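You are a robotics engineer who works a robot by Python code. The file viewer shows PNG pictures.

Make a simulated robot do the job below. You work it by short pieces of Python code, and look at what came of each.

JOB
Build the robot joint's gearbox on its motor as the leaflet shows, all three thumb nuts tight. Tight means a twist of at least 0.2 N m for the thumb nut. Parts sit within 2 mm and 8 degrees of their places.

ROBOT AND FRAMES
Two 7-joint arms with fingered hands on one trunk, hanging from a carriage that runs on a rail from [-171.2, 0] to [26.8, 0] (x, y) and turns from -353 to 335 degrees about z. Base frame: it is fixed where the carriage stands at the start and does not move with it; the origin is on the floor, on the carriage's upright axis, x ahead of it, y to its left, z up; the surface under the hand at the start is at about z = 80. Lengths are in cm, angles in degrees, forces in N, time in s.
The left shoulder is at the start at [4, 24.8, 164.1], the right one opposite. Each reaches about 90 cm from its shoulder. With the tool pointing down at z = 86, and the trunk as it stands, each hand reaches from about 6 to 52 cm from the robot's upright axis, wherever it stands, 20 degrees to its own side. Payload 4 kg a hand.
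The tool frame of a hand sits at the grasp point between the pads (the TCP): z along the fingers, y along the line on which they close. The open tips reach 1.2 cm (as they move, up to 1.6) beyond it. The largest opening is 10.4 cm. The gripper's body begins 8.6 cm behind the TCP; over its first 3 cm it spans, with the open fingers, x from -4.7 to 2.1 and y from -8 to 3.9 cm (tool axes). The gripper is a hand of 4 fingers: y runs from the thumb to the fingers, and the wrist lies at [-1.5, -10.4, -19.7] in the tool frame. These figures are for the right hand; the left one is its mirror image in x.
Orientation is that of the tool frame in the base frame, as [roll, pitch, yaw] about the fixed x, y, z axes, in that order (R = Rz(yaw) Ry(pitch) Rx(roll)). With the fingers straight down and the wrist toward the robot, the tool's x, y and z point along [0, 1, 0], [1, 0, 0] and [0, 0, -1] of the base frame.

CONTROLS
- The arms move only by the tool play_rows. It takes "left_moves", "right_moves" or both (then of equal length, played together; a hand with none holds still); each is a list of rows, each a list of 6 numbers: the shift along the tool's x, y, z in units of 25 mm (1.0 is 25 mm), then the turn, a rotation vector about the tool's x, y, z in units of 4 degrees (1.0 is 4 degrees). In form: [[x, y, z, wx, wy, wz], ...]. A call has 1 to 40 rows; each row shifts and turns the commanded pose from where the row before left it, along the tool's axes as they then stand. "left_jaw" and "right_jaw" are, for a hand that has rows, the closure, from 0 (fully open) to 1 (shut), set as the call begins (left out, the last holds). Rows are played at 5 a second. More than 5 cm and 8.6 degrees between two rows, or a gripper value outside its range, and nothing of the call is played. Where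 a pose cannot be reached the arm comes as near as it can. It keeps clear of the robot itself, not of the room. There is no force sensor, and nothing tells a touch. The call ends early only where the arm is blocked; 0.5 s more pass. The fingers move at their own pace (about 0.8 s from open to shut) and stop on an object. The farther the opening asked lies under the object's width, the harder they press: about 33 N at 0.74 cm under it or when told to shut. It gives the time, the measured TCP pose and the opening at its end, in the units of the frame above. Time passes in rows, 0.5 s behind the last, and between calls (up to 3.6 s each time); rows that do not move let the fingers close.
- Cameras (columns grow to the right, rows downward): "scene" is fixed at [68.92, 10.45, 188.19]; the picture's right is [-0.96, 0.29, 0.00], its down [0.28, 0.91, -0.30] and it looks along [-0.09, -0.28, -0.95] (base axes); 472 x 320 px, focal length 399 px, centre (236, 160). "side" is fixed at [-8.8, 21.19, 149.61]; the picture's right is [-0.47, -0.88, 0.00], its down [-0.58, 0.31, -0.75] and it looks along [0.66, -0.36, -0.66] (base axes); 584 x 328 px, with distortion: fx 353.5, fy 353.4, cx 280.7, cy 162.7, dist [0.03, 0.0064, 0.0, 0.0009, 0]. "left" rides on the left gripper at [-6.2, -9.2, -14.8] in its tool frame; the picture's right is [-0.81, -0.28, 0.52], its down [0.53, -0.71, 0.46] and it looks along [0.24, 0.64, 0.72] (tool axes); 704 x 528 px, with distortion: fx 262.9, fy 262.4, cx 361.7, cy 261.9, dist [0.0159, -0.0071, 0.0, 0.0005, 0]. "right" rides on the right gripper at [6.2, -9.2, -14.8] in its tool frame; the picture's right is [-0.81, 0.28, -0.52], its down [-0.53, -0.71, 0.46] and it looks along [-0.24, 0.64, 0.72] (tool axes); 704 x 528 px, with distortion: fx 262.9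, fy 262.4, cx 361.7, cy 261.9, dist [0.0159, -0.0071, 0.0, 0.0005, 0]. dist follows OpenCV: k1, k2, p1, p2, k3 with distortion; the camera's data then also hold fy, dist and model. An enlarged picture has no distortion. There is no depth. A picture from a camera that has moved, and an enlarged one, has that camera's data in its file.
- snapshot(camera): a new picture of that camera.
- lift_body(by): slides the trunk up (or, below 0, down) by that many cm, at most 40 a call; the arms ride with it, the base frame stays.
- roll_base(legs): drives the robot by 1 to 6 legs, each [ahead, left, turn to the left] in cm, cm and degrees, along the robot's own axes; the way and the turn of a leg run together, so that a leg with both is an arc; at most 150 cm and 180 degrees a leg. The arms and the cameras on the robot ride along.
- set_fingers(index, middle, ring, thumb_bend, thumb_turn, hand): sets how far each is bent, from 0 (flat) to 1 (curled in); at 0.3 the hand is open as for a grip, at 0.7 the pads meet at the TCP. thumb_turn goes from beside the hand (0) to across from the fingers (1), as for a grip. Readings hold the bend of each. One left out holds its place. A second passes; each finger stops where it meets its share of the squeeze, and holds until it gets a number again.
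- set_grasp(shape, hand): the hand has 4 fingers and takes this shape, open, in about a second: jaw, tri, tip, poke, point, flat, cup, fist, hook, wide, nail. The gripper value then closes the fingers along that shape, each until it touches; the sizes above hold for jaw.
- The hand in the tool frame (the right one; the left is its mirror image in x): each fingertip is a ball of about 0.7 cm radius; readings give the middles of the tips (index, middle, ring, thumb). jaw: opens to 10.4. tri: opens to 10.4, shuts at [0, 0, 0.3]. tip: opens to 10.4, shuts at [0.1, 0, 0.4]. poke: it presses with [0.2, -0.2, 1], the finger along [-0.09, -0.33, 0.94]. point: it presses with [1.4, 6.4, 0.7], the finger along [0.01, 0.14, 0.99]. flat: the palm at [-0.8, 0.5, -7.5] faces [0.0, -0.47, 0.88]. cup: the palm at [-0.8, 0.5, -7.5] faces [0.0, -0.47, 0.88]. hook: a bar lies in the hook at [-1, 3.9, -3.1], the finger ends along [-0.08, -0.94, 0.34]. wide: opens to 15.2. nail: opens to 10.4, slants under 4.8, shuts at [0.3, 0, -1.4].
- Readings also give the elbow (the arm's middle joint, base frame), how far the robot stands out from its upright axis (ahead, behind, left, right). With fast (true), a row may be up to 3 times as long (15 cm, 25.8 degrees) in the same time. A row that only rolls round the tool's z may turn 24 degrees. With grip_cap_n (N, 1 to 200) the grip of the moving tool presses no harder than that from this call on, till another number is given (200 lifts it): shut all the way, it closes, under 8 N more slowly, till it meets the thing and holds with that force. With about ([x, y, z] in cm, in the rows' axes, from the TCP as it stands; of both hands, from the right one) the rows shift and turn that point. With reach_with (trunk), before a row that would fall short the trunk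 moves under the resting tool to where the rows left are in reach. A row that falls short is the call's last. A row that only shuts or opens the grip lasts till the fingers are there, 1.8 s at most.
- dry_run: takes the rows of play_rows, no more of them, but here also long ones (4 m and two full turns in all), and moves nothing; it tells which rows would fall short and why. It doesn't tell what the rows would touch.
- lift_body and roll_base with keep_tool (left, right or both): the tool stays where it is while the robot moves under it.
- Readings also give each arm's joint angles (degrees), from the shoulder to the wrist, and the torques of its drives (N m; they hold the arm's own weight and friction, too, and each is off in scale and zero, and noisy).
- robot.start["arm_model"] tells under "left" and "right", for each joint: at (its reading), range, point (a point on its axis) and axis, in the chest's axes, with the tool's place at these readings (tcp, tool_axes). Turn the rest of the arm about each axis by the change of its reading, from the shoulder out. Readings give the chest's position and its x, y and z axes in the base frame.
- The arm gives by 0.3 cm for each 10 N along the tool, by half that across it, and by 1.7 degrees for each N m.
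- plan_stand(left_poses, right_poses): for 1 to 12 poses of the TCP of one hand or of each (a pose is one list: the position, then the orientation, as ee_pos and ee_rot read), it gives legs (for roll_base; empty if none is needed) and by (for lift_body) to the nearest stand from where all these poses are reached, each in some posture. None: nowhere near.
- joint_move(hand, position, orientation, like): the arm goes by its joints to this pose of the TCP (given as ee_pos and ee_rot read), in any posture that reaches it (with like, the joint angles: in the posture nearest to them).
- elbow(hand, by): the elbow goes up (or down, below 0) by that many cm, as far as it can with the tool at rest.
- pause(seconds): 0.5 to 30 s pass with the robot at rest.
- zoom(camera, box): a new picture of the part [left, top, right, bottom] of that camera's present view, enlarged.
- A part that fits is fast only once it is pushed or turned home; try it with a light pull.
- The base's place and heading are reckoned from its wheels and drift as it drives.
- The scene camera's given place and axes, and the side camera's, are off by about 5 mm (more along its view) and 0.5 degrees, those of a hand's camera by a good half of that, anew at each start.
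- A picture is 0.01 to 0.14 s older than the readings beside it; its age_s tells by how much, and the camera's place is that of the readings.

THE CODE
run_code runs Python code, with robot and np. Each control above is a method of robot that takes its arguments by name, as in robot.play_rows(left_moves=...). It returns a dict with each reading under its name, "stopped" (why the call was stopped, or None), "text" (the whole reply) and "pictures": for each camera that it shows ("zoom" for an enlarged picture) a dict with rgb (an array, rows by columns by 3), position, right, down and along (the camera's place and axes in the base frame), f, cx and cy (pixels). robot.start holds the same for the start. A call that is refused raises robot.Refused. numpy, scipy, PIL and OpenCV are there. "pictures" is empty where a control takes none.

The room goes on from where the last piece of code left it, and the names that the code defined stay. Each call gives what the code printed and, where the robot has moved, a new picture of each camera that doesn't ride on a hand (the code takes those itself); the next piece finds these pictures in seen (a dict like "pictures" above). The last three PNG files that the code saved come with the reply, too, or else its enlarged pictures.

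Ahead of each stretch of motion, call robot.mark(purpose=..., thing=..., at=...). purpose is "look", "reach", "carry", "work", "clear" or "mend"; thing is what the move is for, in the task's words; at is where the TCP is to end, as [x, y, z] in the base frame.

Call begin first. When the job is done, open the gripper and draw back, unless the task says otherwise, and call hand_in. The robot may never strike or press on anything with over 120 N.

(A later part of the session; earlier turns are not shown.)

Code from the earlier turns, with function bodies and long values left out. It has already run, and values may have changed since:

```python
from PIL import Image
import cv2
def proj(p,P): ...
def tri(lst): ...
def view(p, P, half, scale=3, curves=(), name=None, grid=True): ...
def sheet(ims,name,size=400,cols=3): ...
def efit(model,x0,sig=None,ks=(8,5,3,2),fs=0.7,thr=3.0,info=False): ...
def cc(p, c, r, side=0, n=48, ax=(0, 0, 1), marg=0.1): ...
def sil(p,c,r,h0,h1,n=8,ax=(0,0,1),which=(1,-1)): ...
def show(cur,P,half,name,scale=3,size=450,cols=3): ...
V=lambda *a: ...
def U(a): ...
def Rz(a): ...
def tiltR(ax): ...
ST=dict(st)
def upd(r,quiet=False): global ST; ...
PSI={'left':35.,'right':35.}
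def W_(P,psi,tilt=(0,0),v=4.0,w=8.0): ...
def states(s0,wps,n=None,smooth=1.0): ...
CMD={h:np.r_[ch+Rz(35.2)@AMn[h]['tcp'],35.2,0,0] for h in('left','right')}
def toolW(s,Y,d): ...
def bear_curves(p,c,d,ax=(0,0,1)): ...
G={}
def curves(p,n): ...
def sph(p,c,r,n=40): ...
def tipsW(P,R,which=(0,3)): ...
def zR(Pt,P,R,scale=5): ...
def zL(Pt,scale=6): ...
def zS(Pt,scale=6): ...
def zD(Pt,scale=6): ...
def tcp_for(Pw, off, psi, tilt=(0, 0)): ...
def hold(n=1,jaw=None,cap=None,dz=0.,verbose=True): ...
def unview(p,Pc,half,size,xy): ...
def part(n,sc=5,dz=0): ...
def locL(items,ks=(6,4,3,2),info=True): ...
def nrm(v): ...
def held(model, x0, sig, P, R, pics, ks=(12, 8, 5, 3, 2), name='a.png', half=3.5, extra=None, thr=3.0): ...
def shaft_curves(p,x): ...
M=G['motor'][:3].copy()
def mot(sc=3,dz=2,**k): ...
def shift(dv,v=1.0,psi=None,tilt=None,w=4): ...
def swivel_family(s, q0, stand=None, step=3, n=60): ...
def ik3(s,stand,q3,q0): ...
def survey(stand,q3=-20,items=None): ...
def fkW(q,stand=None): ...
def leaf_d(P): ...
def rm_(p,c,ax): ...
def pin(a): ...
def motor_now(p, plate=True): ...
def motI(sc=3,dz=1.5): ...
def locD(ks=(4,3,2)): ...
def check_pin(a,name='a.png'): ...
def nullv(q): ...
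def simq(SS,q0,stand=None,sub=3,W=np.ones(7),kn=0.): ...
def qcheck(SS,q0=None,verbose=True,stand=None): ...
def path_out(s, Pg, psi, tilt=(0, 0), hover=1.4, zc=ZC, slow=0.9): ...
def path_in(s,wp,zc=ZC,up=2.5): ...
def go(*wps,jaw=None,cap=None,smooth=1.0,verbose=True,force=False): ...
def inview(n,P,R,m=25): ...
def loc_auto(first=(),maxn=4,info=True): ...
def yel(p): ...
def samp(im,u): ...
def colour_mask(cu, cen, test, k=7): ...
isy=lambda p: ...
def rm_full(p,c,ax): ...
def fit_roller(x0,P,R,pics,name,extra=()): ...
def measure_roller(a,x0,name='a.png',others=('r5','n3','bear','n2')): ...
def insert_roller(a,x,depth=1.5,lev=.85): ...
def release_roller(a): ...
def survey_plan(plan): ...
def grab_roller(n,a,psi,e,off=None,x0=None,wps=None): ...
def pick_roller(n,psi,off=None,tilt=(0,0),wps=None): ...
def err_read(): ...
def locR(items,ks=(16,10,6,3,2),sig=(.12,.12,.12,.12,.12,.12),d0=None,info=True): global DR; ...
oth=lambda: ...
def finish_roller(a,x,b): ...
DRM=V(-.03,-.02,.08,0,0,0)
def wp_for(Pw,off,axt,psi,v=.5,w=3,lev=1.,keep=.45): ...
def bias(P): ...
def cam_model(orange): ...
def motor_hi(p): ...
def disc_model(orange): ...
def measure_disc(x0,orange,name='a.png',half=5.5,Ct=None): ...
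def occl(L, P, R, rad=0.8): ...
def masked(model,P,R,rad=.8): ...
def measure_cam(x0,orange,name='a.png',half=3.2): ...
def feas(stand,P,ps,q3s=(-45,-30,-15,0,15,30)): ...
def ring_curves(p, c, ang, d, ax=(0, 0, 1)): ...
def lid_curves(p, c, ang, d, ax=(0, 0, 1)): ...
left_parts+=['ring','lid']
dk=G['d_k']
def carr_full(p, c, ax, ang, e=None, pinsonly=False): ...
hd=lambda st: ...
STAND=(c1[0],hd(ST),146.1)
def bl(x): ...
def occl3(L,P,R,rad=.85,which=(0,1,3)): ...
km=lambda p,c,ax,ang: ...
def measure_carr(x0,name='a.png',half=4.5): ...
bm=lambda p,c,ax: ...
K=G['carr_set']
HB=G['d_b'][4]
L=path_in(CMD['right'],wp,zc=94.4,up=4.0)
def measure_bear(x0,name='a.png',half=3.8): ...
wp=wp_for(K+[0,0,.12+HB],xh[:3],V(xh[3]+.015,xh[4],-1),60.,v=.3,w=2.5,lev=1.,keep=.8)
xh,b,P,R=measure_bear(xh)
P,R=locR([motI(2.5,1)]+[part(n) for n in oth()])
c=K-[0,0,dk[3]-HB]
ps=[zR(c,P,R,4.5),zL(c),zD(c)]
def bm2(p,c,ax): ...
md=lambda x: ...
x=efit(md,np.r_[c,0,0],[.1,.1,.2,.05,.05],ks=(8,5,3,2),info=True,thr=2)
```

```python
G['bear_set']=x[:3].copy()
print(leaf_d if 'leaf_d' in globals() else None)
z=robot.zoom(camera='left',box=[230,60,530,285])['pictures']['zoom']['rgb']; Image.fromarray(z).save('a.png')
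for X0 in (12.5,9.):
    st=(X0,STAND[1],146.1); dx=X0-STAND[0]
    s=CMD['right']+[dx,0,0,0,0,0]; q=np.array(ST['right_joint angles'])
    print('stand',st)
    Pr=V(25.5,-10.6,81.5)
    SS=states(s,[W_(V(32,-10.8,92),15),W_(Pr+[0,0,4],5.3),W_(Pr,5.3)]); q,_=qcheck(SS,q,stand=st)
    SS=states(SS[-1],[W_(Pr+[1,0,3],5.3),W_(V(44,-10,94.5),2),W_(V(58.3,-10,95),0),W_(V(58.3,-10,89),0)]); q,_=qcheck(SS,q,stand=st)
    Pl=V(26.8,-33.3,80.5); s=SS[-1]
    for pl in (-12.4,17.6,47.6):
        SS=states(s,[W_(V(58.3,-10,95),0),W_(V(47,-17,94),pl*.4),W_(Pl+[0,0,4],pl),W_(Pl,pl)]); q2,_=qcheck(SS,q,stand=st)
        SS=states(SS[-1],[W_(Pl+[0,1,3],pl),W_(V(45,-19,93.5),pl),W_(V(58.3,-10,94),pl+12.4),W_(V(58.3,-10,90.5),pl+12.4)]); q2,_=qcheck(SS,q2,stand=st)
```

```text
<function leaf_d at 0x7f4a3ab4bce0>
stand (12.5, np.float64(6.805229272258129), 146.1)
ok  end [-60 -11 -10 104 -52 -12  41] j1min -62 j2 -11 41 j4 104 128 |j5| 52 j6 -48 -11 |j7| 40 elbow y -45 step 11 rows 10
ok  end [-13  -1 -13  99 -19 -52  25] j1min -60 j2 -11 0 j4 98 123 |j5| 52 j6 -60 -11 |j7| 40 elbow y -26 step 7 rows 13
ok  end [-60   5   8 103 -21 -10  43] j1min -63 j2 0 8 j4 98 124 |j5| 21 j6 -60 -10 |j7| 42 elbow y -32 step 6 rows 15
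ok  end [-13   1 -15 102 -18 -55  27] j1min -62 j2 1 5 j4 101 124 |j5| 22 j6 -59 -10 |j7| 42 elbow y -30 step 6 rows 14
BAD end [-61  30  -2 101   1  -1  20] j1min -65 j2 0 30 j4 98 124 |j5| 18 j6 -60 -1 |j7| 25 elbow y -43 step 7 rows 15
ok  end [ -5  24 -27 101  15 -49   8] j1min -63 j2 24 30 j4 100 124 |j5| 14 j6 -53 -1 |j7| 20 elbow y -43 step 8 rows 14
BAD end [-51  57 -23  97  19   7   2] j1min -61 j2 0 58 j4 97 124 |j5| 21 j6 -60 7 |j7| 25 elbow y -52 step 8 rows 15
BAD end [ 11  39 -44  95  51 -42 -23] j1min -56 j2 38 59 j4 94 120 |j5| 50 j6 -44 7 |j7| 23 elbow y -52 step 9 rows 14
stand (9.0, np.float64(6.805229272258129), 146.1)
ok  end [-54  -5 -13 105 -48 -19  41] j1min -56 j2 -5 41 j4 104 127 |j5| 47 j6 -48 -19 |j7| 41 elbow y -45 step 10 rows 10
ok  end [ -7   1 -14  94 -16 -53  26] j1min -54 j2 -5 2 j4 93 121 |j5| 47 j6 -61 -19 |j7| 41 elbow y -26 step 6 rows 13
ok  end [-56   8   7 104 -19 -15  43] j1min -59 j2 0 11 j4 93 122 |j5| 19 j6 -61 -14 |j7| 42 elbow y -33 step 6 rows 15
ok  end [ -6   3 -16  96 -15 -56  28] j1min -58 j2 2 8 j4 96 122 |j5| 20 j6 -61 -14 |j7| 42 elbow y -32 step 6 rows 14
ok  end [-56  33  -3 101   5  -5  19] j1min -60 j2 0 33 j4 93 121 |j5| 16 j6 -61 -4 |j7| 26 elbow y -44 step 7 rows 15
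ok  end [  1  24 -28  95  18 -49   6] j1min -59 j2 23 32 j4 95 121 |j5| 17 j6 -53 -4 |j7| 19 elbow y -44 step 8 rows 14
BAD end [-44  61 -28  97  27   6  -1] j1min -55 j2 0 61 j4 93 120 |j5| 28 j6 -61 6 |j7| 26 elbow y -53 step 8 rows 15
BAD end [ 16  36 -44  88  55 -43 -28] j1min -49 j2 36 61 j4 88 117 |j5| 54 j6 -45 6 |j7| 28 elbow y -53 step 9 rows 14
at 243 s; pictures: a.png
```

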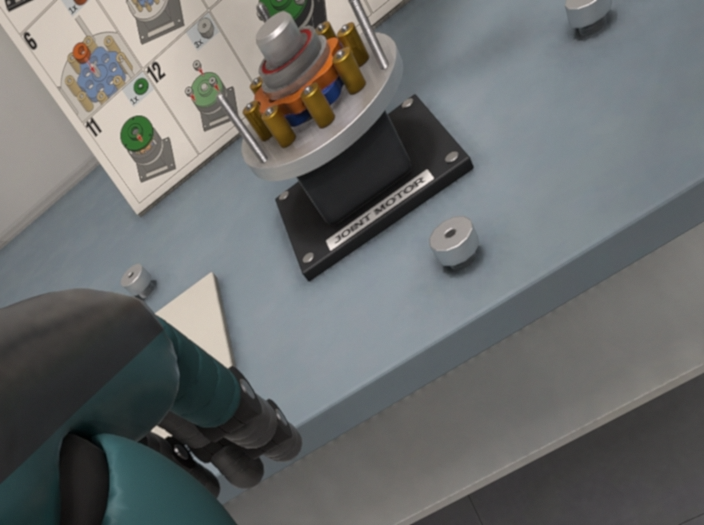

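```python
robot.mark(purpose='reach',thing='black ring',at=[25.5,-10.6,81.5])
r=upd(robot.set_grasp(shape='wide',hand='right')); print(r['right_fingertips'],r['right_gripper_width'])
old=ST; h=np.radians(STAND[1])
r=upd(robot.roll_base(legs=[[-14.5*np.cos(h),14.5*np.sin(h),0]],keep_tool='left'))
dh=hd(ST)-hd(old); print(hd(old),hd(ST),old['chest position'],ST['chest position'],ST['robot x, y, heading'],old['left_ee_pos'],ST['left_ee_pos'],ST['left_ee_rot'],ST['left_joint angles'])
s=CMD['right'].copy(); c0=np.array(old['chest position']); c1=np.array(ST['chest position'])
CMD['right']=np.r_[(c1+Rz(dh)@(s[:3]-c0))[:2],s[2],s[3]+dh,0,0]; PSI['right']=CMD['right'][3]
STAND=(c1[0],hd(ST),146.1)
print(CMD['right'],np.round(err_read(),2))
P,R=locR([part('n3',5),part('n2',5),motI(3,1)],ks=(30,20,12,6,3,2),sig=(.4,.4,.2,.3,.3,.5))
i1=show(locR.last,M,9,None,size=500)
locL([motI(6,2)]+[part(n,6) for n in oth()],ks=(24,14,6,4,3,2))
i2=show(locL.last,M,7,None,size=500)
sheet(i1+i2,'a.png',500,3)
```

```text
[[0.63, 8.0, -1.28], [-1.12, 7.73, -1.03], [-2.83, 7.35, -1.15], [-0.21, -8.09, -1.22]] 14.62
6.811597673924857 6.638205823736681 [26.6, -0.09, 146.13] [11.86, -0.04, 146.18] [11.8, -0.16, 6.6] [64.93, 23.9, 91.46] [64.93, 23.68, 91.46] [-179.9, -0.3, 4.2] [45.9, 26.5, -64.7, 49.9, 98.4, -61.0, -89.7]
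[ 43.69688493 -10.72800243  95.97177226  49.82660815   0.           0.        ] [-0.13  0.02 -0.06 -0.02  0.28  0.27]
  n 115 of 578 med 0.62 inl 0.78 sd [0.029 0.021 0.045 0.086 0.143 0.04 ]
DR [ 0.246 -0.283  0.025  1.255  1.515  0.228] from readings [-0.17 -0.   -0.01 -0.02  0.28  0.27]
  n 443 of 581 med 0.6 inl 0.78 sd [0.02  0.016 0.026 0.039 0.022 0.033]
L1 [-0.03  -0.278  0.064  0.215 -0.197 -0.63 ]
at 248 s; pictures: scene, side, a.png
```

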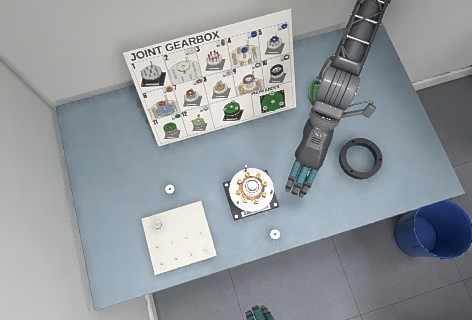

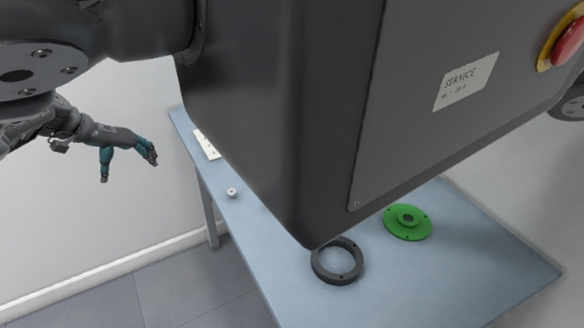

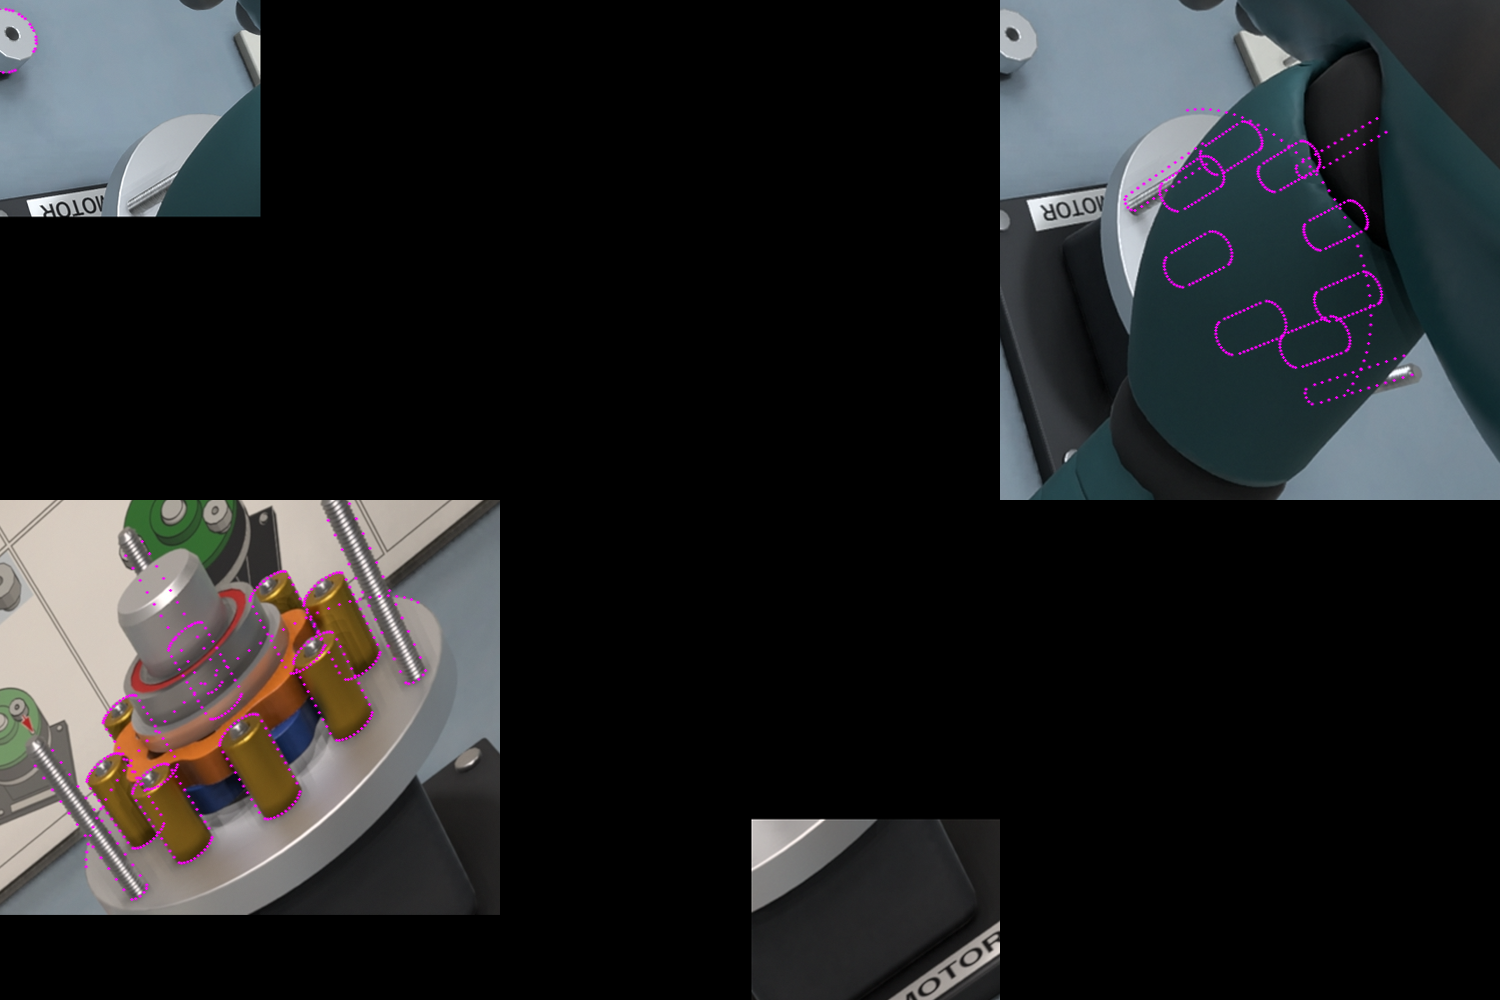

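```python
DR=DRM.copy()
rg_=G['ring']; psi_r=5.35
Pg=tcp_for(rg_[:3],(-.55,-.05,-1.1),psi_r)
L=[W_(V(31,-10.8,90),14,v=3.5),W_(Pg+[0,0,3.2],psi_r,v=2.5)]
qcheck(states(CMD['right'],L))
go(*L,jaw=0.13)
P,R=locR([(rg_[:3],2.2,lambda p:curves(p,'ring')),part('n2')],ks=(24,16,10,6,3,2),sig=(.4,.4,.2,.3,.3,.5))
print('ring in tool',R.T@(rg_[:3]-P),ST['right_fingertips'])
p=locR.last[0][0]; q=zD(rg_[:3],5); tp=tipsW(P,R,(0,1,2,3))
ims=show(sum([curves(z,'ring')+[sph(z,t,.7) for t in tp] for z in(p,q)],[]),rg_[:3],9,'a.png',size=800,cols=2)
```

```text
ok  end [-63  -8 -13 111 -47 -17  37] j1min -62 j2 -8 41 j4 111 127 |j5| 47 j6 -48 -16 |j7| 36 elbow y -45 step 11 rows 10
t 250.0 cmd [ 25.48 -10.68  84.66   5.35   0.     0.  ] err [-0.23  0.07 -0.02  0.45  0.08  0.21] w 13.3 tips [0.66, 7.22, -0.59] [0.06, -7.33, -0.7] q [-58.4, 5.0, -21.3, 110.8, -57.3, -26.6, 58.0] elb [-7.14, -28.7, 126.76] chest z 146.26
  n 211 of 315 med 0.26 inl 0.98 sd [0.007 0.008 0.017 0.118 0.059 0.046]
DR [-0.121  0.008 -0.02   0.187  0.009  0.423] from readings [-0.27  0.05  0.03  0.08  0.21  0.45]
ring in tool [-0.57648209  0.06506723  2.07848158] [[0.66, 7.22, -0.59], [-1.09, 7.31, -0.51], [-2.7, 7.37, -0.89], [0.06, -7.33, -0.7]]
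at 250 s; pictures: scene, side, a.png
```

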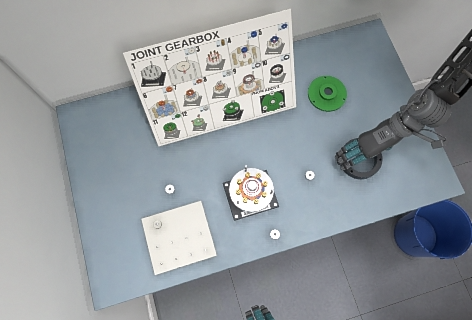

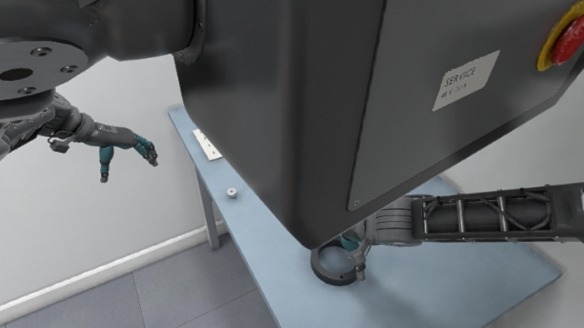

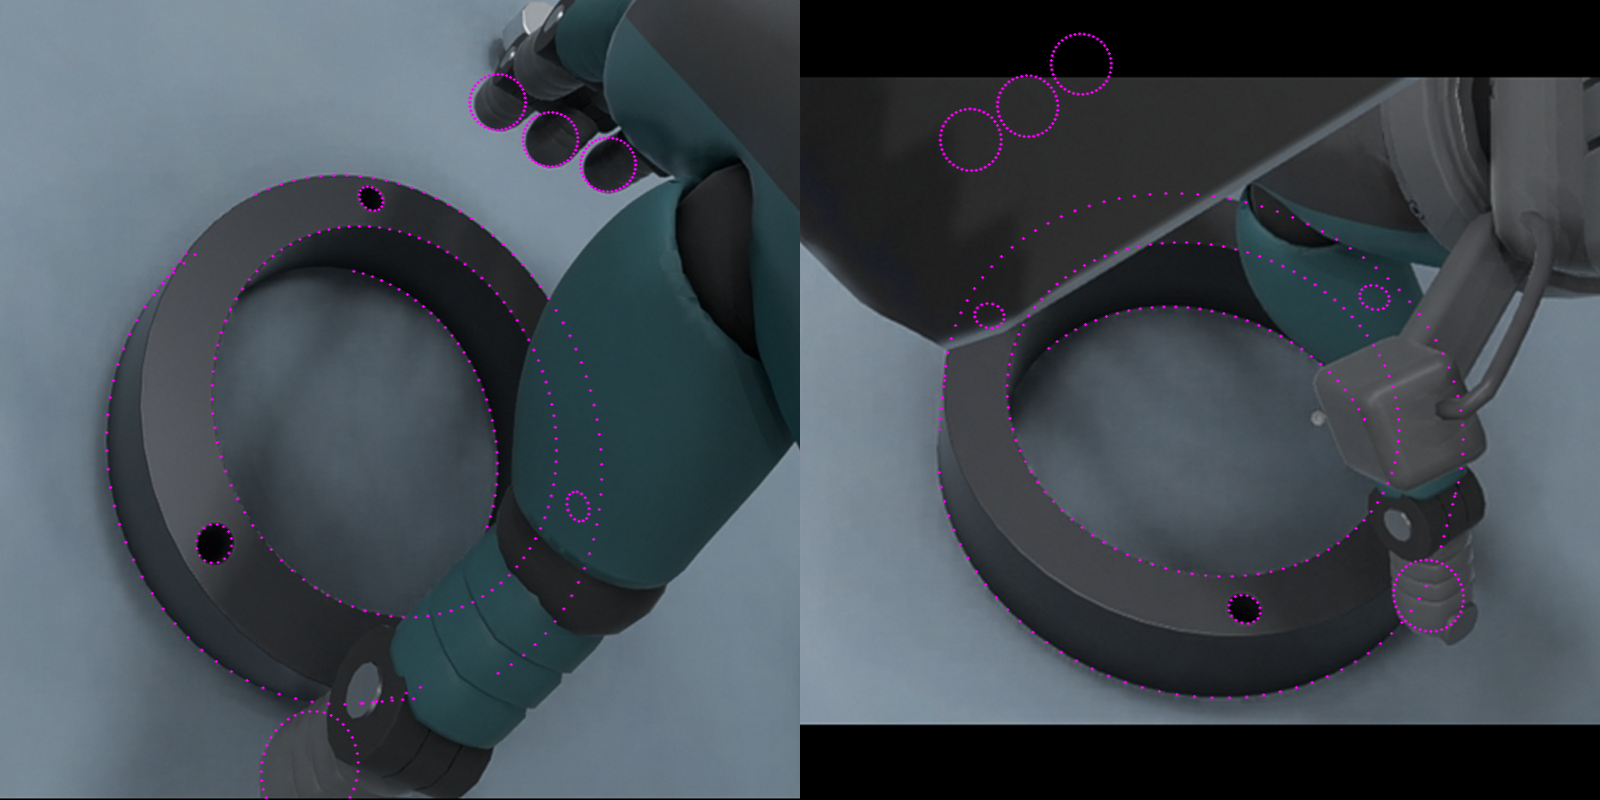

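```python
def tri2(p,q,C,half,size,a,b):
    Xm=tri([(p,unview(p,C,half,size,a)),(q,unview(q,C,half,size,b))]); return np.array(Xm[0] if isinstance(Xm,tuple) else Xm)
print('thumb IP pin',R.T@(tri2(p,q,rg_[:3],9,800,(364,690),(598,524))-P))
t=tp[3]; p2=zR(t,P,R,3.5); q2=zD(t,6); s2=zS(tp[0],6); p3=zR(tp[0],P,R,6)
ims=[view(p2,t,3.5,2,[sph(p2,t,.7)[1]]),view(q2,t,3.5,3,[sph(q2,t,.7)[1]]),view(p3,tp[1],3.5,3,[sph(p3,a,.7)[1] for a in tp[:3]]),view(zL(tp[1]),tp[1],5,3)]
sheet(ims,'a.png',550,2)
```

```text
thumb IP pin [ 0.58699688 -6.57728354 -2.80043497]
at 250 s; pictures: a.png
```

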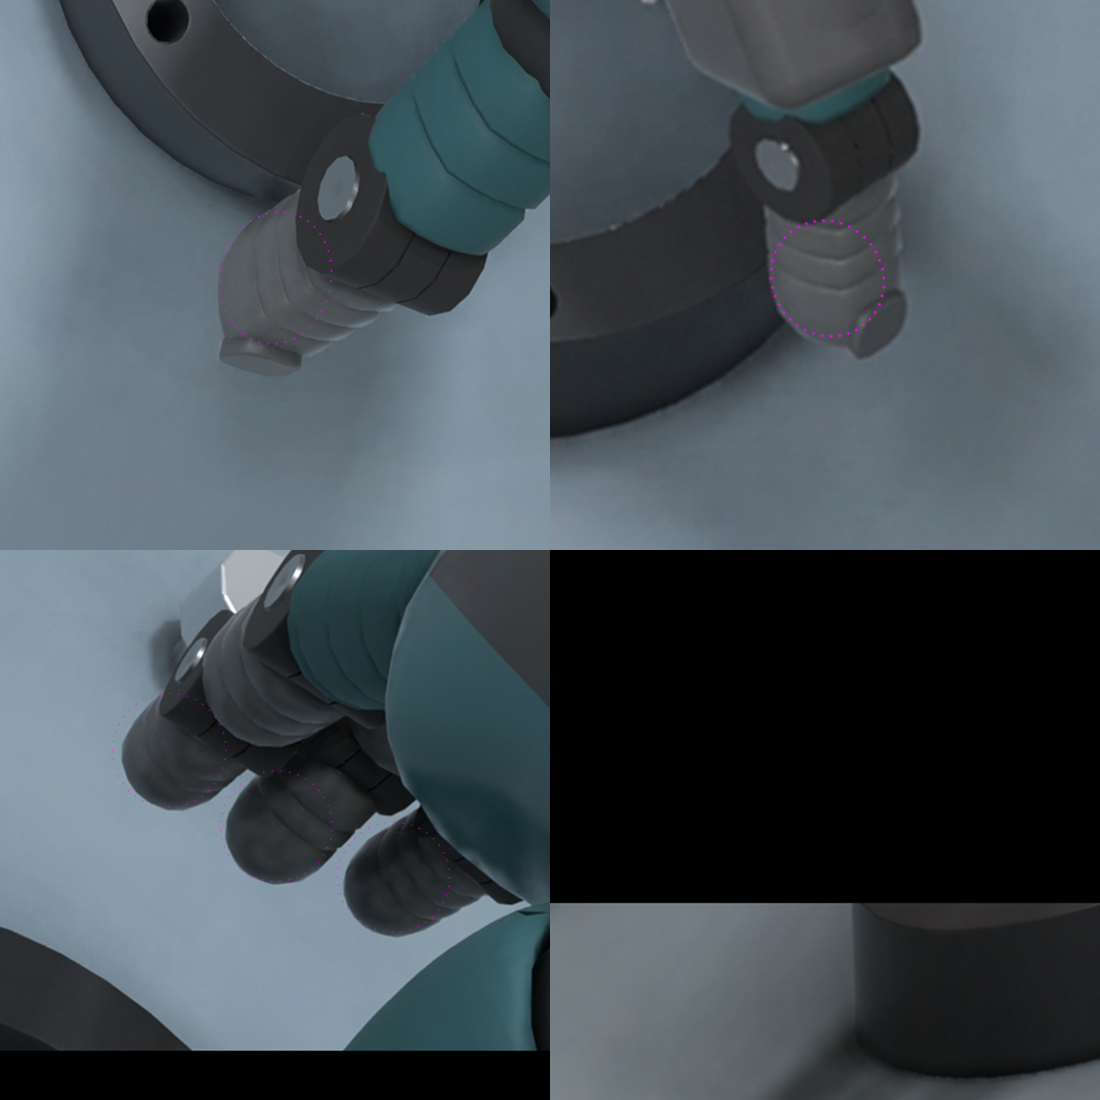

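```python
e=R@(R.T@(rg_[:3]-P)-V(-.55,-.03,0)); e[2]=0
go(shift(e*.8+[0,0,-3.05],v=1.),smooth=.6)
P,R=locR([(rg_[:3],2.2,lambda p:curves(p,'ring'))]); x0=np.r_[R.T@(rg_[:3]-P),0,0,rg_[3]]; print(x0)
hold(1,jaw=1.0,cap=12); print(ST['right_fingertips'])
robot.mark(purpose='carry',thing='black ring',at=[58.3,-10.0,89.1])
go(shift([0.3,0,2.0],v=.8),smooth=.6); print(ST['right_fingertips'])
left_parts.remove('ring')
def teal(L):
    out=[]
    for c_ in L:
        p=c_[0]
        if '_teal' not in p:
            a=cv2.GaussianBlur(p['rgb'],(0,0),1.5).astype(int); m=((a[...,1]>a[...,0]*1.35+4)&(a[...,2]>a[...,1]*.85)&(a[...,2]<a[...,1]*1.3)).astype(np.uint8)
            p['_teal']=cv2.dilate(cv2.morphologyEx(m,cv2.MORPH_OPEN,np.ones((7,7),np.uint8)),np.ones((13,13),np.uint8))
        m=p['_teal']; u=np.atleast_2d(proj(p,c_[1])); ok=(u[:,0]>2)&(u[:,0]<m.shape[1]-3)&(u[:,1]>2)&(u[:,1]<m.shape[0]-3)
        ui=np.clip(np.round(u).astype(int),0,[m.shape[1]-1,m.shape[0]-1])
        out.append((p,c_[1],c_[2],c_[3]&ok&(m[ui[:,1],ui[:,0]]==0)))
    return out
P,R=toolW(CMD['right'],G['Y'],DR); cw=P+R@x0[:3]
rm=lambda p,c,ax,ang:ring_curves(p,c,ang,G['d_ring'],ax)
xh,c,ax=held(rm,x0,[.3,.3,.3,.06,.06,3],P,R,[zR(cw,P,R,2.2)],ks=(20,12,8,5,3,2),half=8.5,thr=2.)
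```

```text
t 251.3 cmd [ 25.55 -10.69  81.61   5.35   0.     0.  ] err [-0.06  0.03  0.1   0.45 -0.01  0.1 ] w 13.3 tips [0.66, 7.22, -0.59] [0.06, -7.33, -0.7] q [-52.3, 10.3, -25.7, 104.7, -61.2, -30.1, 69.1] elb [-4.15, -31.51, 124.19] chest z 146.16
  n 173 of 282 med 0.28 inl 0.97 sd [0.007 0.005 0.012 0.097 0.079 0.08 ]
DR [-0.061  0.019  0.075 -0.051  0.019  0.376] from readings [-0.1   0.01  0.15 -0.01  0.1   0.45]
[ -0.55992334  -0.07195181  -0.87487885   0.           0.         -84.68589949]
t 252.8 cmd [ 25.55 -10.69  81.61   5.35   0.     0.  ] err [ 0.05  0.02  0.22  0.25  0.21 -0.08] w 10.83 tips [0.6, 6.34, 0.14] [0.03, -6.54, -0.09] q [-52.5, 10.3, -25.7, 105.0, -61.3, -30.0, 69.1] elb [-4.34, -31.56, 124.33] chest z 146.17
[[0.6, 6.34, 0.14], [-1.09, 6.14, 0.39], [-2.79, 5.69, 0.0], [0.03, -6.54, -0.09]]
t 253.9 cmd [ 25.85 -10.69  83.61   5.35   0.     0.  ] err [-0.08  0.06  0.11  0.45  0.1   0.01] w 10.72 tips [0.77, 6.4, 0.12] [0.11, -6.31, 0.12] q [-52.5, 14.2, -28.4, 109.1, -58.1, -34.5, 68.4] elb [-3.98, -33.41, 124.62] chest z 146.17
[[0.77, 6.4, 0.12], [-1.12, 6.22, 0.31], [-2.79, 5.77, -0.17], [0.11, -6.31, 0.12]]
  n 172 of 282 med 0.23 inl 0.98 sd [0.006 0.007 0.012 0.003 0.002 0.112]
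in tool [ -0.538  -0.097  -0.557   0.036  -0.005 -84.947] world [ 25.755 -11.152  84.239] tilt [-0.47  2.1 ]
at 254 s; pictures: scene, side, a.png
```

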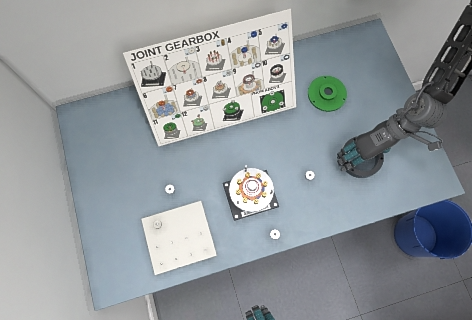

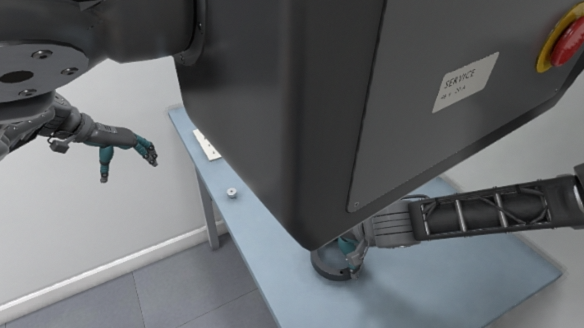

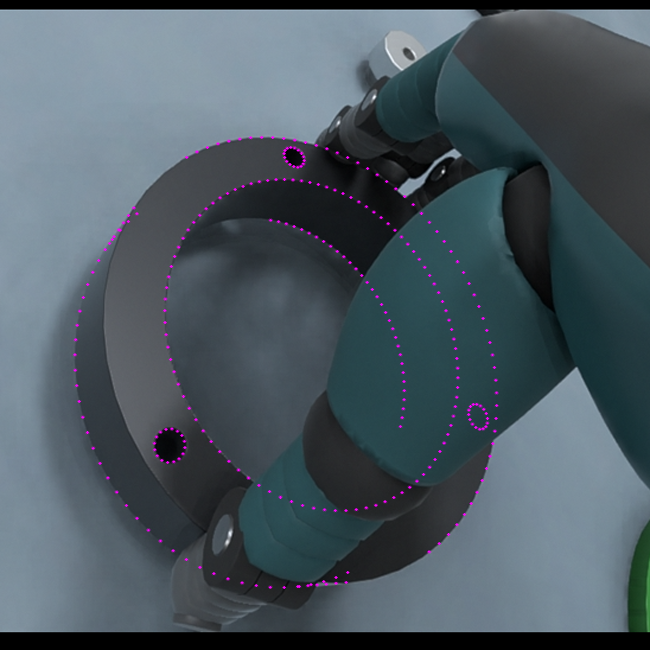

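```python
go(shift([0.4,0,1.0],v=.6),smooth=.3,cap=20,jaw=1.0); print(ST['right_fingertips'])
P,R=toolW(CMD['right'],G['Y'],DR); cw=P+R@xh[:3]
xh,c,ax=held(rm,xh,[.3,.3,.3,.06,.06,3],P,R,[zR(cw,P,R,2.2)],ks=(12,8,5,3,2),half=8.5,thr=2.)
```

```text
t 254.9 cmd [ 26.25 -10.69  84.61   5.35   0.     0.  ] err [-0.18  0.04  0.03  0.45  0.1   0.01] w 10.63 tips [0.53, 6.28, 0.05] [0.07, -6.34, 0.03] q [-53.0, 14.9, -28.5, 111.4, -56.3, -35.6, 66.6] elb [-3.92, -33.59, 125.24] chest z 146.17
[[0.53, 6.28, 0.05], [-1.14, 6.08, 0.31], [-2.77, 5.84, 0.04], [0.07, -6.34, 0.03]]
  n 172 of 283 med 0.28 inl 0.98 sd [0.006 0.007 0.012 0.003 0.002 0.114]
in tool [ -0.593  -0.125  -0.508   0.035  -0.008 -84.459] world [ 26.133 -11.21   85.19 ] tilt [-0.66  1.98]
at 255 s; pictures: scene, side, a.png
```

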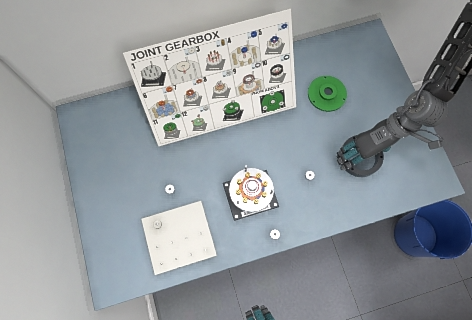

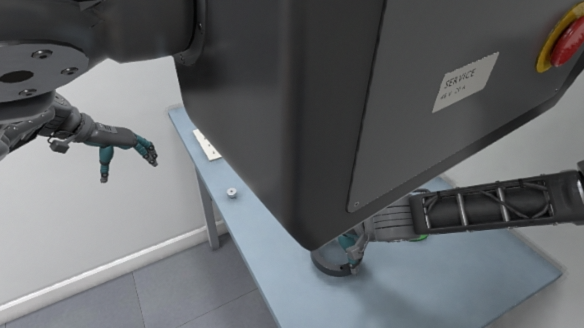

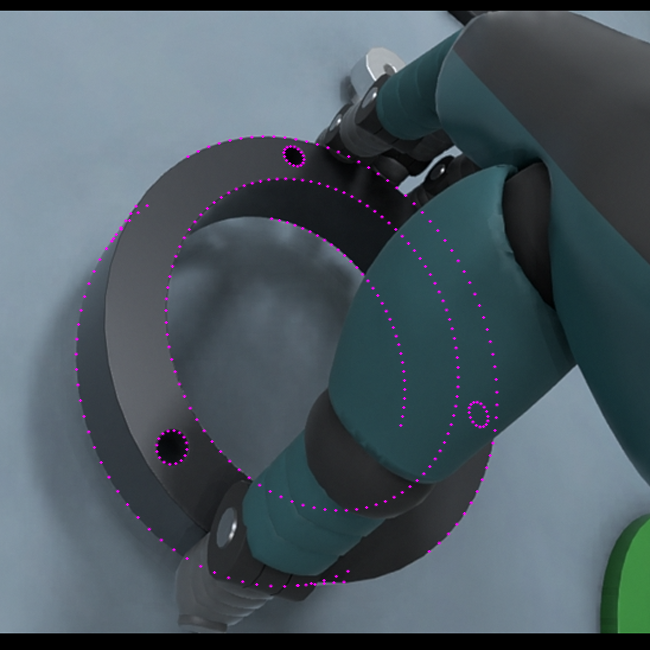

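```python
HRG=G['d_ring'][2]; angS=30+G['motor'][3]; STUD=4.67
psi_p=CMD['right'][3]+angS-(xh[5]+120)
DR=np.r_[DRM[:3]+[-.05,.05,0],0,0,.3]
wp=wp_for(M+[0,0,STUD+.42+HRG],xh[:3],V(xh[3],xh[4],-1),psi_p,v=1.,w=4,keep=1.); t=wp[0]; print(t)
L=[W_(V(44,t[1]-.2,95.3),t[3]+1,t[4:],v=4),W_(V(t[0],t[1],95.3),t[3],t[4:],v=3.6),wp]
qcheck(states(CMD['right'],L))
go(*L)
def vis(L,cyls):
    # hide points whose ray to the camera meets one of the upright cylinders (centre, R, z0, z1[, inner R])
    out=[]
    for c_ in L:
        o=np.array(c_[0]['position']); d=o-c_[1]; d/=np.linalg.norm(d,axis=1)[:,None]; m=c_[3].copy()
        X=c_[1][:,None]+np.r_[.12,np.arange(.25,16,.15)][None,:,None]*d[:,None]
        for cy in cyls:
            r=np.linalg.norm(X[...,:2]-np.array(cy[0])[:2],axis=2)
            ins=(r<cy[1])&(X[...,2]>cy[2])&(X[...,2]<cy[3])
            if len(cy)>4: ins&=r>cy[4]
            m&=~ins.any(1)
        out.append((c_[0],c_[1],c_[2],m))
    return out
z0=M[2]
CYL=[(M,2.95,z0+.4,z0+1.95),(M,2.33,z0+1.95,z0+2.46),(M,2.03,z0+2.46,z0+3.27),(K,1.22,z0+3.2,z0+4.8),(M,5.68,z0-1.2,z0-.03)]+[(pin(a),.55,z0,z0+2.08) for a in range(0,360,45)]
stud=lambda i:M+G['d_m'][3]*U(angS+120*i)
def mot_all(p,extra=()):
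    L=motor_now(p)+[cc(p,M,G['d_m'][0],1,90,marg=-.1),cc(p,K,dk[0],0,48),sil(p,K,dk[2],-1.5,-.25,10),cc(p,G['bear_set'],G['d_b'][2],0,48),cc(p,G['bear_set'],G['d_b'][3],0,48)]
    return teal(vis(L,CYL+list(extra)))
def frozen(f):
    # the masks are worked out once per picture, the curves every time
    memo={}
    def g(p):
        k=id(p['rgb'])
        if k not in memo: memo[k]=f(p)
        return [(p,a[1],a[2],a[3]) for a in memo[k]]
    return g
def measure_ring(x0,name='a.png',half=8.):
    P,R=toolW(CMD['right'],G['Y'],err_read()+V(-.04,-.02,.05,0,0,0)); c_=P+R@x0[:3]; ex=[(c_,5.95,c_[2]-HRG-.3,c_[2]+.3,4.2)]
    locL([(M+[0,0,2.5],5,frozen(lambda p:mot_all(p,ex)))]+[part(n,6) for n in oth()],info=False)
    P,R=locR([(M+[0,0,2],2.2,frozen(lambda p:mot_all(p,ex)))]+[part(n) for n in oth()]); c_=P+R@x0[:3]; lr=locR.last
    ps=[zR(c_,P,R,2.2),zL(c_-[0,0,1.5],5)]
    x,c,ax=held(rm,x0,[.15,.15,.15,.03,.03,1.5],P,R,ps,ks=(12,8,5,3,2),half=half,name=None,thr=2.)
    show(sum([rm(p,c,ax,x[5])+mot_all(p,ex) for p in ps],[]),c-ax*2.5,half,name,size=900)
    b=c-ax*HRG; Rt=tiltR(ax)
    print('bottom centre',np.round(b-M,3),'angle off',round(x[5]-angS,2))
    for i in range(3): print('  hole',i,np.round(b+G['d_ring'][3]*Rt@U(x[5]+120*i)-stud(i)-[0,0,STUD],3))
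    return x,b-M,P,R
x0=xh.copy(); x0[5]=angS
xh,b,P,R=measure_ring(x0)
```

```text
[ 58.49709281 -10.00137168  94.58637435  -0.22526195   1.98697468   0.4782094 ]
ok  end [ -7  14 -24 107 -10 -64  38] j1min -53 j2 13 18 j4 107 124 |j5| 56 j6 -64 -35 |j7| 66 elbow y -35 step 7 rows 12
t 257.7 cmd [ 58.5  -10.    94.59  -0.23   1.99   0.48] err [-0.02  0.13 -0.25  0.24 -0.19  0.42] w 9.98 tips [0.53, 6.28, 0.05] [0.0, -6.26, 0.06] q [-7.5, 12.4, -22.6, 107.0, -10.2, -63.7, 35.9] elb [17.88, -30.17, 114.51] chest z 146.2
  n 302 of 374 med 0.34 inl 0.85 sd [0.01  0.01  0.019 0.056 0.065 0.055]
DR [-0.003  0.073 -0.142  0.059  0.514  0.301] from readings [-0.06  0.11 -0.2  -0.18  0.41  0.25]
  n 424 of 567 med 0.39 inl 0.9 sd [0.005 0.003 0.002 0.    0.001 0.092]
in tool [-0.609 -0.053 -0.492  0.004 -0.021 29.894] world [ 58.455 -10.489  94.915] tilt [-0.2  -1.81]
bottom centre [0.162 0.114 4.852] angle off -0.07
  hole 0 [0.165 0.106 0.279]
  hole 1 [0.166 0.118 0.248]
  hole 2 [0.156 0.117 0.019]
at 258 s; pictures: scene, side, a.png
```

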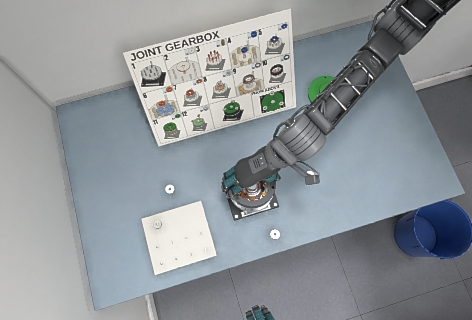

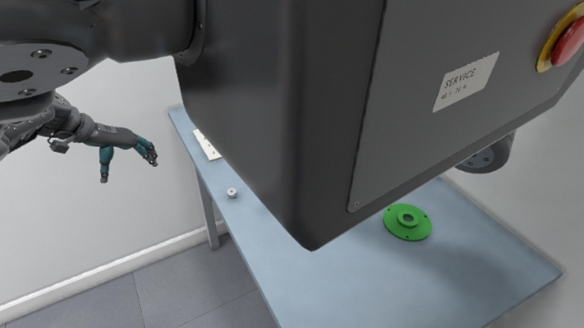

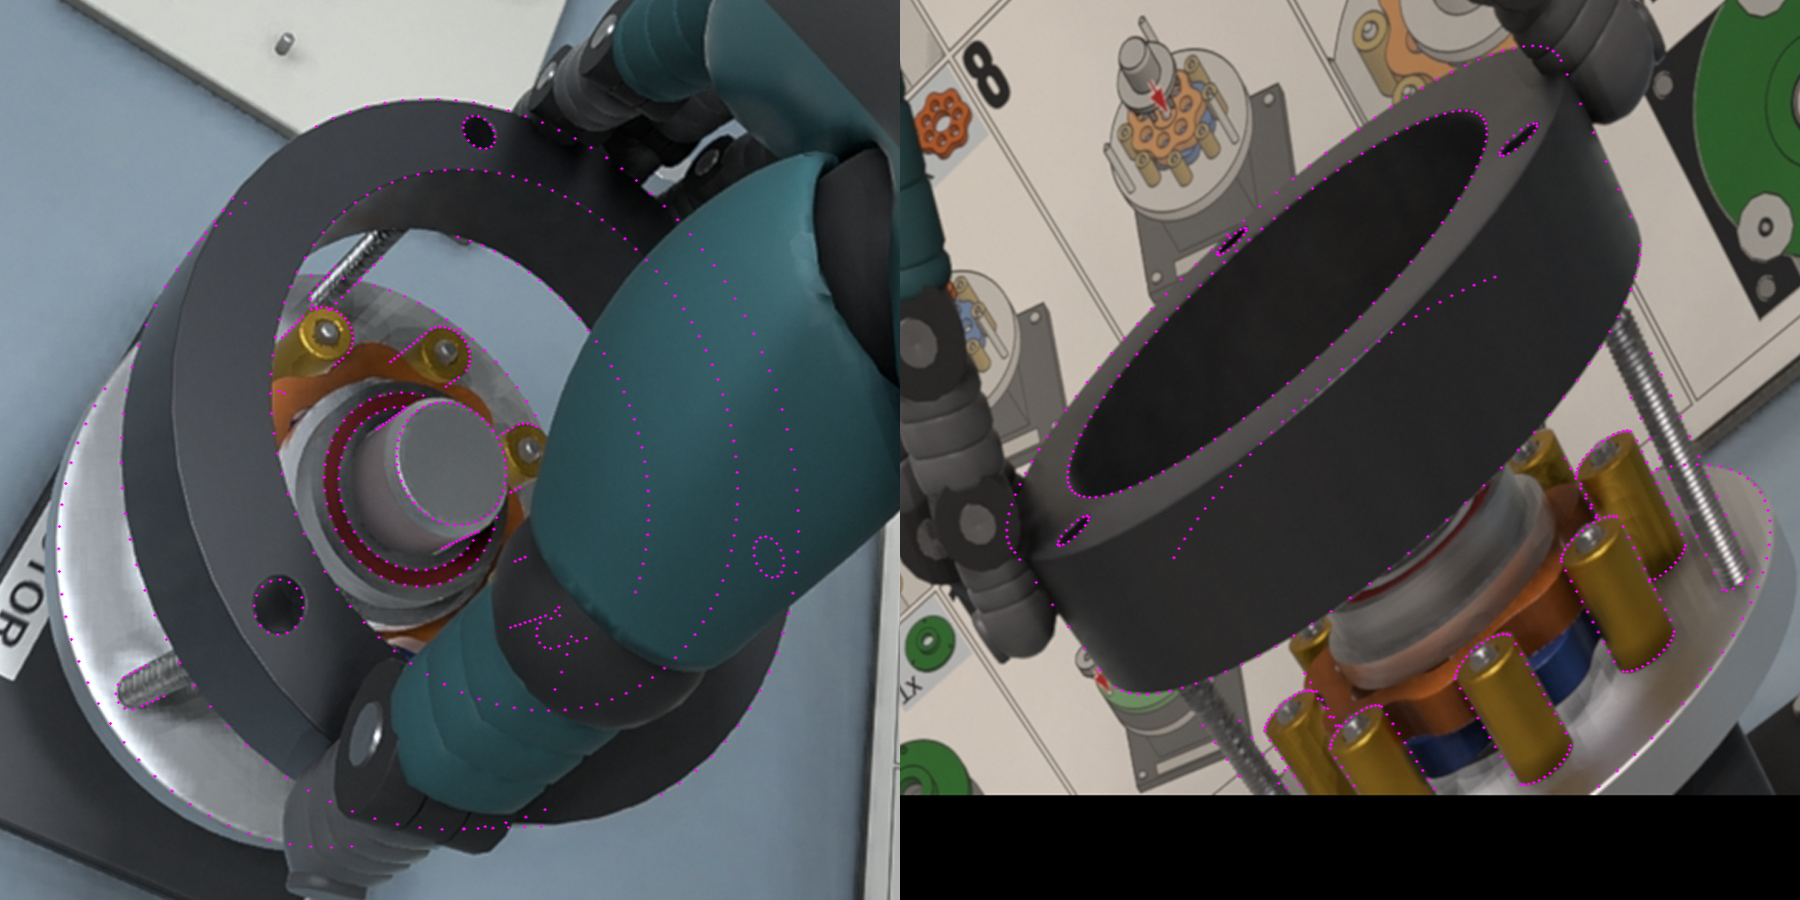

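```python
wp=wp_for(M+[0,0,STUD+.16+HRG],xh[:3],V(xh[3],xh[4],-1),CMD['right'][3]+.05,v=.15,w=1.2,lev=1.,keep=1.); print(wp[0]-CMD['right'])
go(wp,smooth=.3)
xh,b,P,R=measure_ring(xh)
```

```text
[-0.156      -0.04887664 -0.0404786   0.05       -1.81446171  0.21426349]
t 258.6 cmd [ 58.34 -10.05  94.55  -0.18   0.17   0.69] err [-0.02  0.1  -0.06  0.18 -0.07  0.11] w 9.98 tips [0.53, 6.28, 0.05] [0.0, -6.26, 0.06] q [-7.4, 12.1, -23.3, 107.0, -12.3, -64.9, 36.0] elb [18.07, -29.85, 114.26] chest z 146.2
  n 303 of 374 med 0.38 inl 0.81 sd [0.01  0.01  0.018 0.056 0.067 0.055]
DR [-0.008  0.051 -0.106  0.06   0.228  0.237] from readings [-0.06  0.08 -0.01 -0.07  0.11  0.18]
  n 410 of 568 med 0.31 inl 0.93 sd [0.005 0.003 0.002 0.    0.001 0.1  ]
in tool [-0.606 -0.073 -0.493  0.    -0.019 29.913] world [ 58.274 -10.542  94.931] tilt [-0.18 -0.22]
bottom centre [-0.02  -0.009  4.867] angle off -0.05
  hole 0 [-0.018 -0.014  0.221]
  hole 1 [-0.018 -0.005  0.193]
  hole 2 [-0.025 -0.009  0.178]
at 259 s; pictures: scene, side, a.png
```

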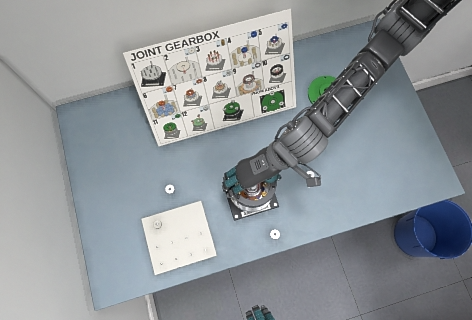

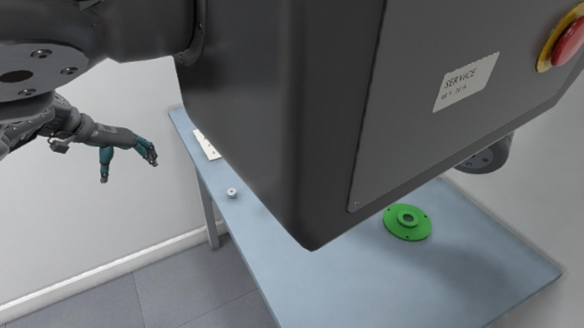

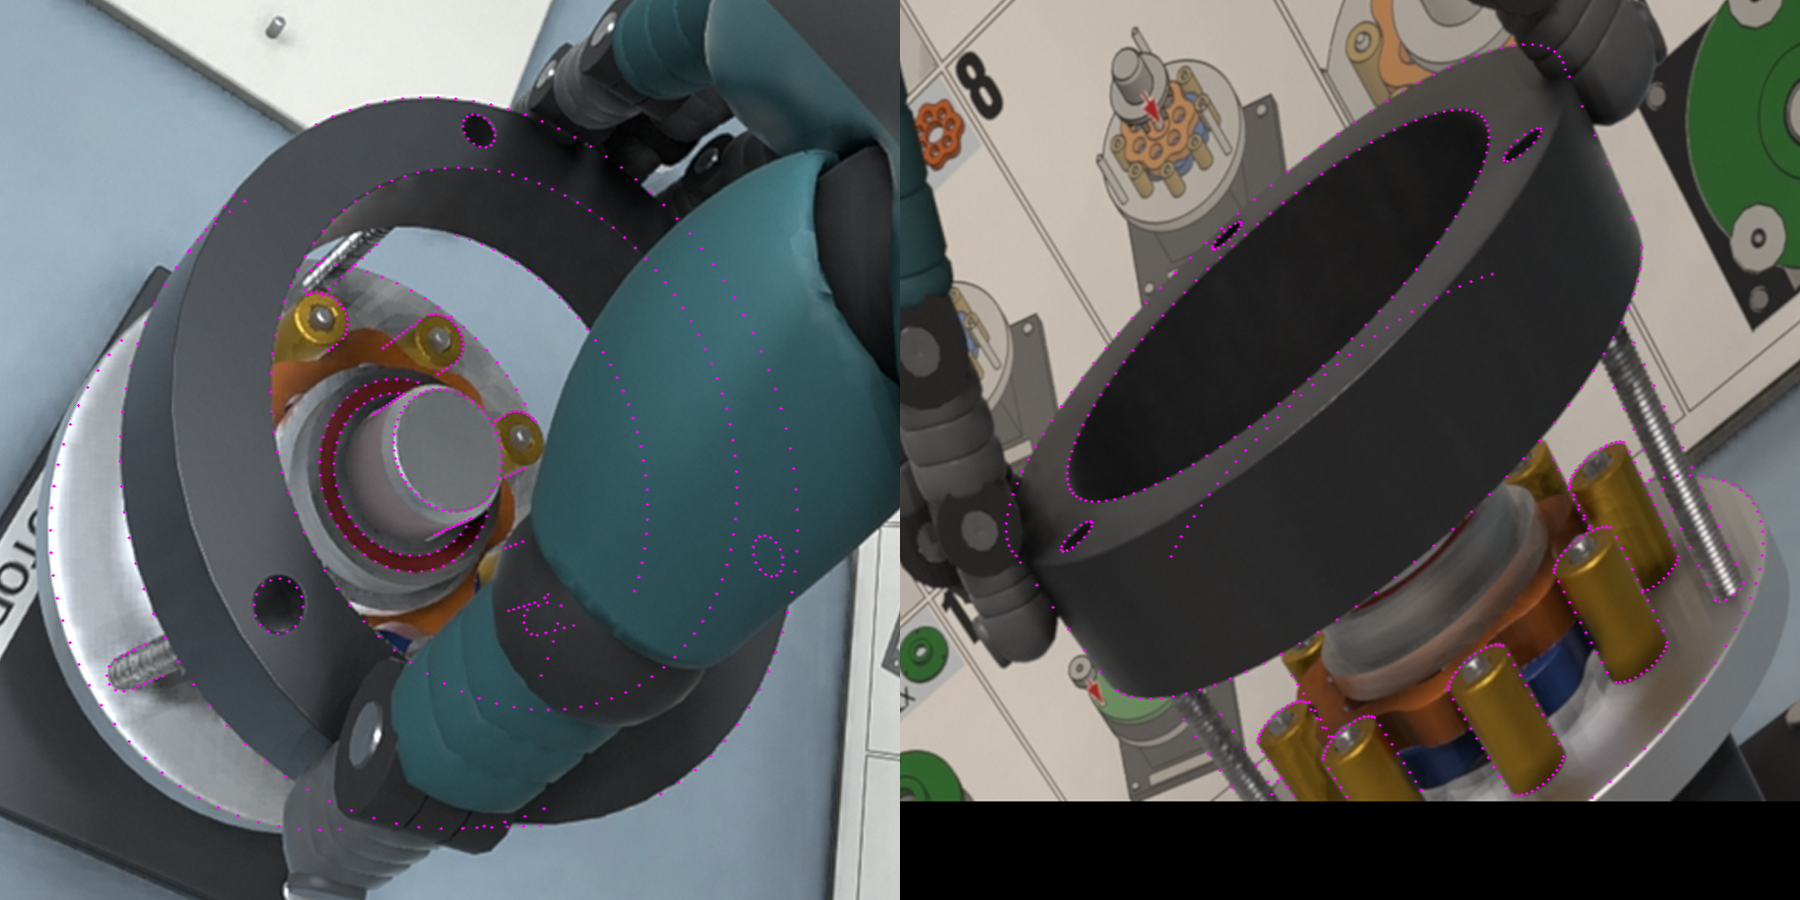

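```python
go(shift([.015,.005,-.9],v=.22),smooth=.4)
xh,b,P,R=measure_ring(xh)
```

```text
t 259.9 cmd [ 58.36 -10.05  93.65  -0.18   0.17   0.69] err [ 0.05  0.1  -0.19  0.18 -0.07  0.11] w 9.88 tips [0.53, 6.28, 0.05] [0.0, -6.26, 0.06] q [-7.3, 12.0, -23.3, 105.4, -12.4, -63.4, 36.3] elb [18.07, -29.85, 114.26] chest z 146.2
  n 282 of 348 med 0.34 inl 0.84 sd [0.01  0.009 0.018 0.057 0.067 0.057]
DR [ 0.108  0.043 -0.037  0.117  0.226  0.31 ] from readings [ 0.01  0.08 -0.14 -0.07  0.11  0.18]
  n 419 of 566 med 0.32 inl 0.91 sd [0.005 0.003 0.002 0.001 0.001 0.102]
in tool [-0.617 -0.142 -0.477  0.014 -0.012 29.989] world [ 58.336 -10.557  94.085] tilt [0.21 0.52]
bottom centre [ 0.024 -0.057  4.021] angle off 0.02
  hole 0 [ 0.023 -0.055 -0.689]
  hole 1 [ 0.024 -0.059 -0.656]
  hole 2 [ 0.027 -0.056 -0.603]
at 260 s; pictures: scene, side, a.png
```

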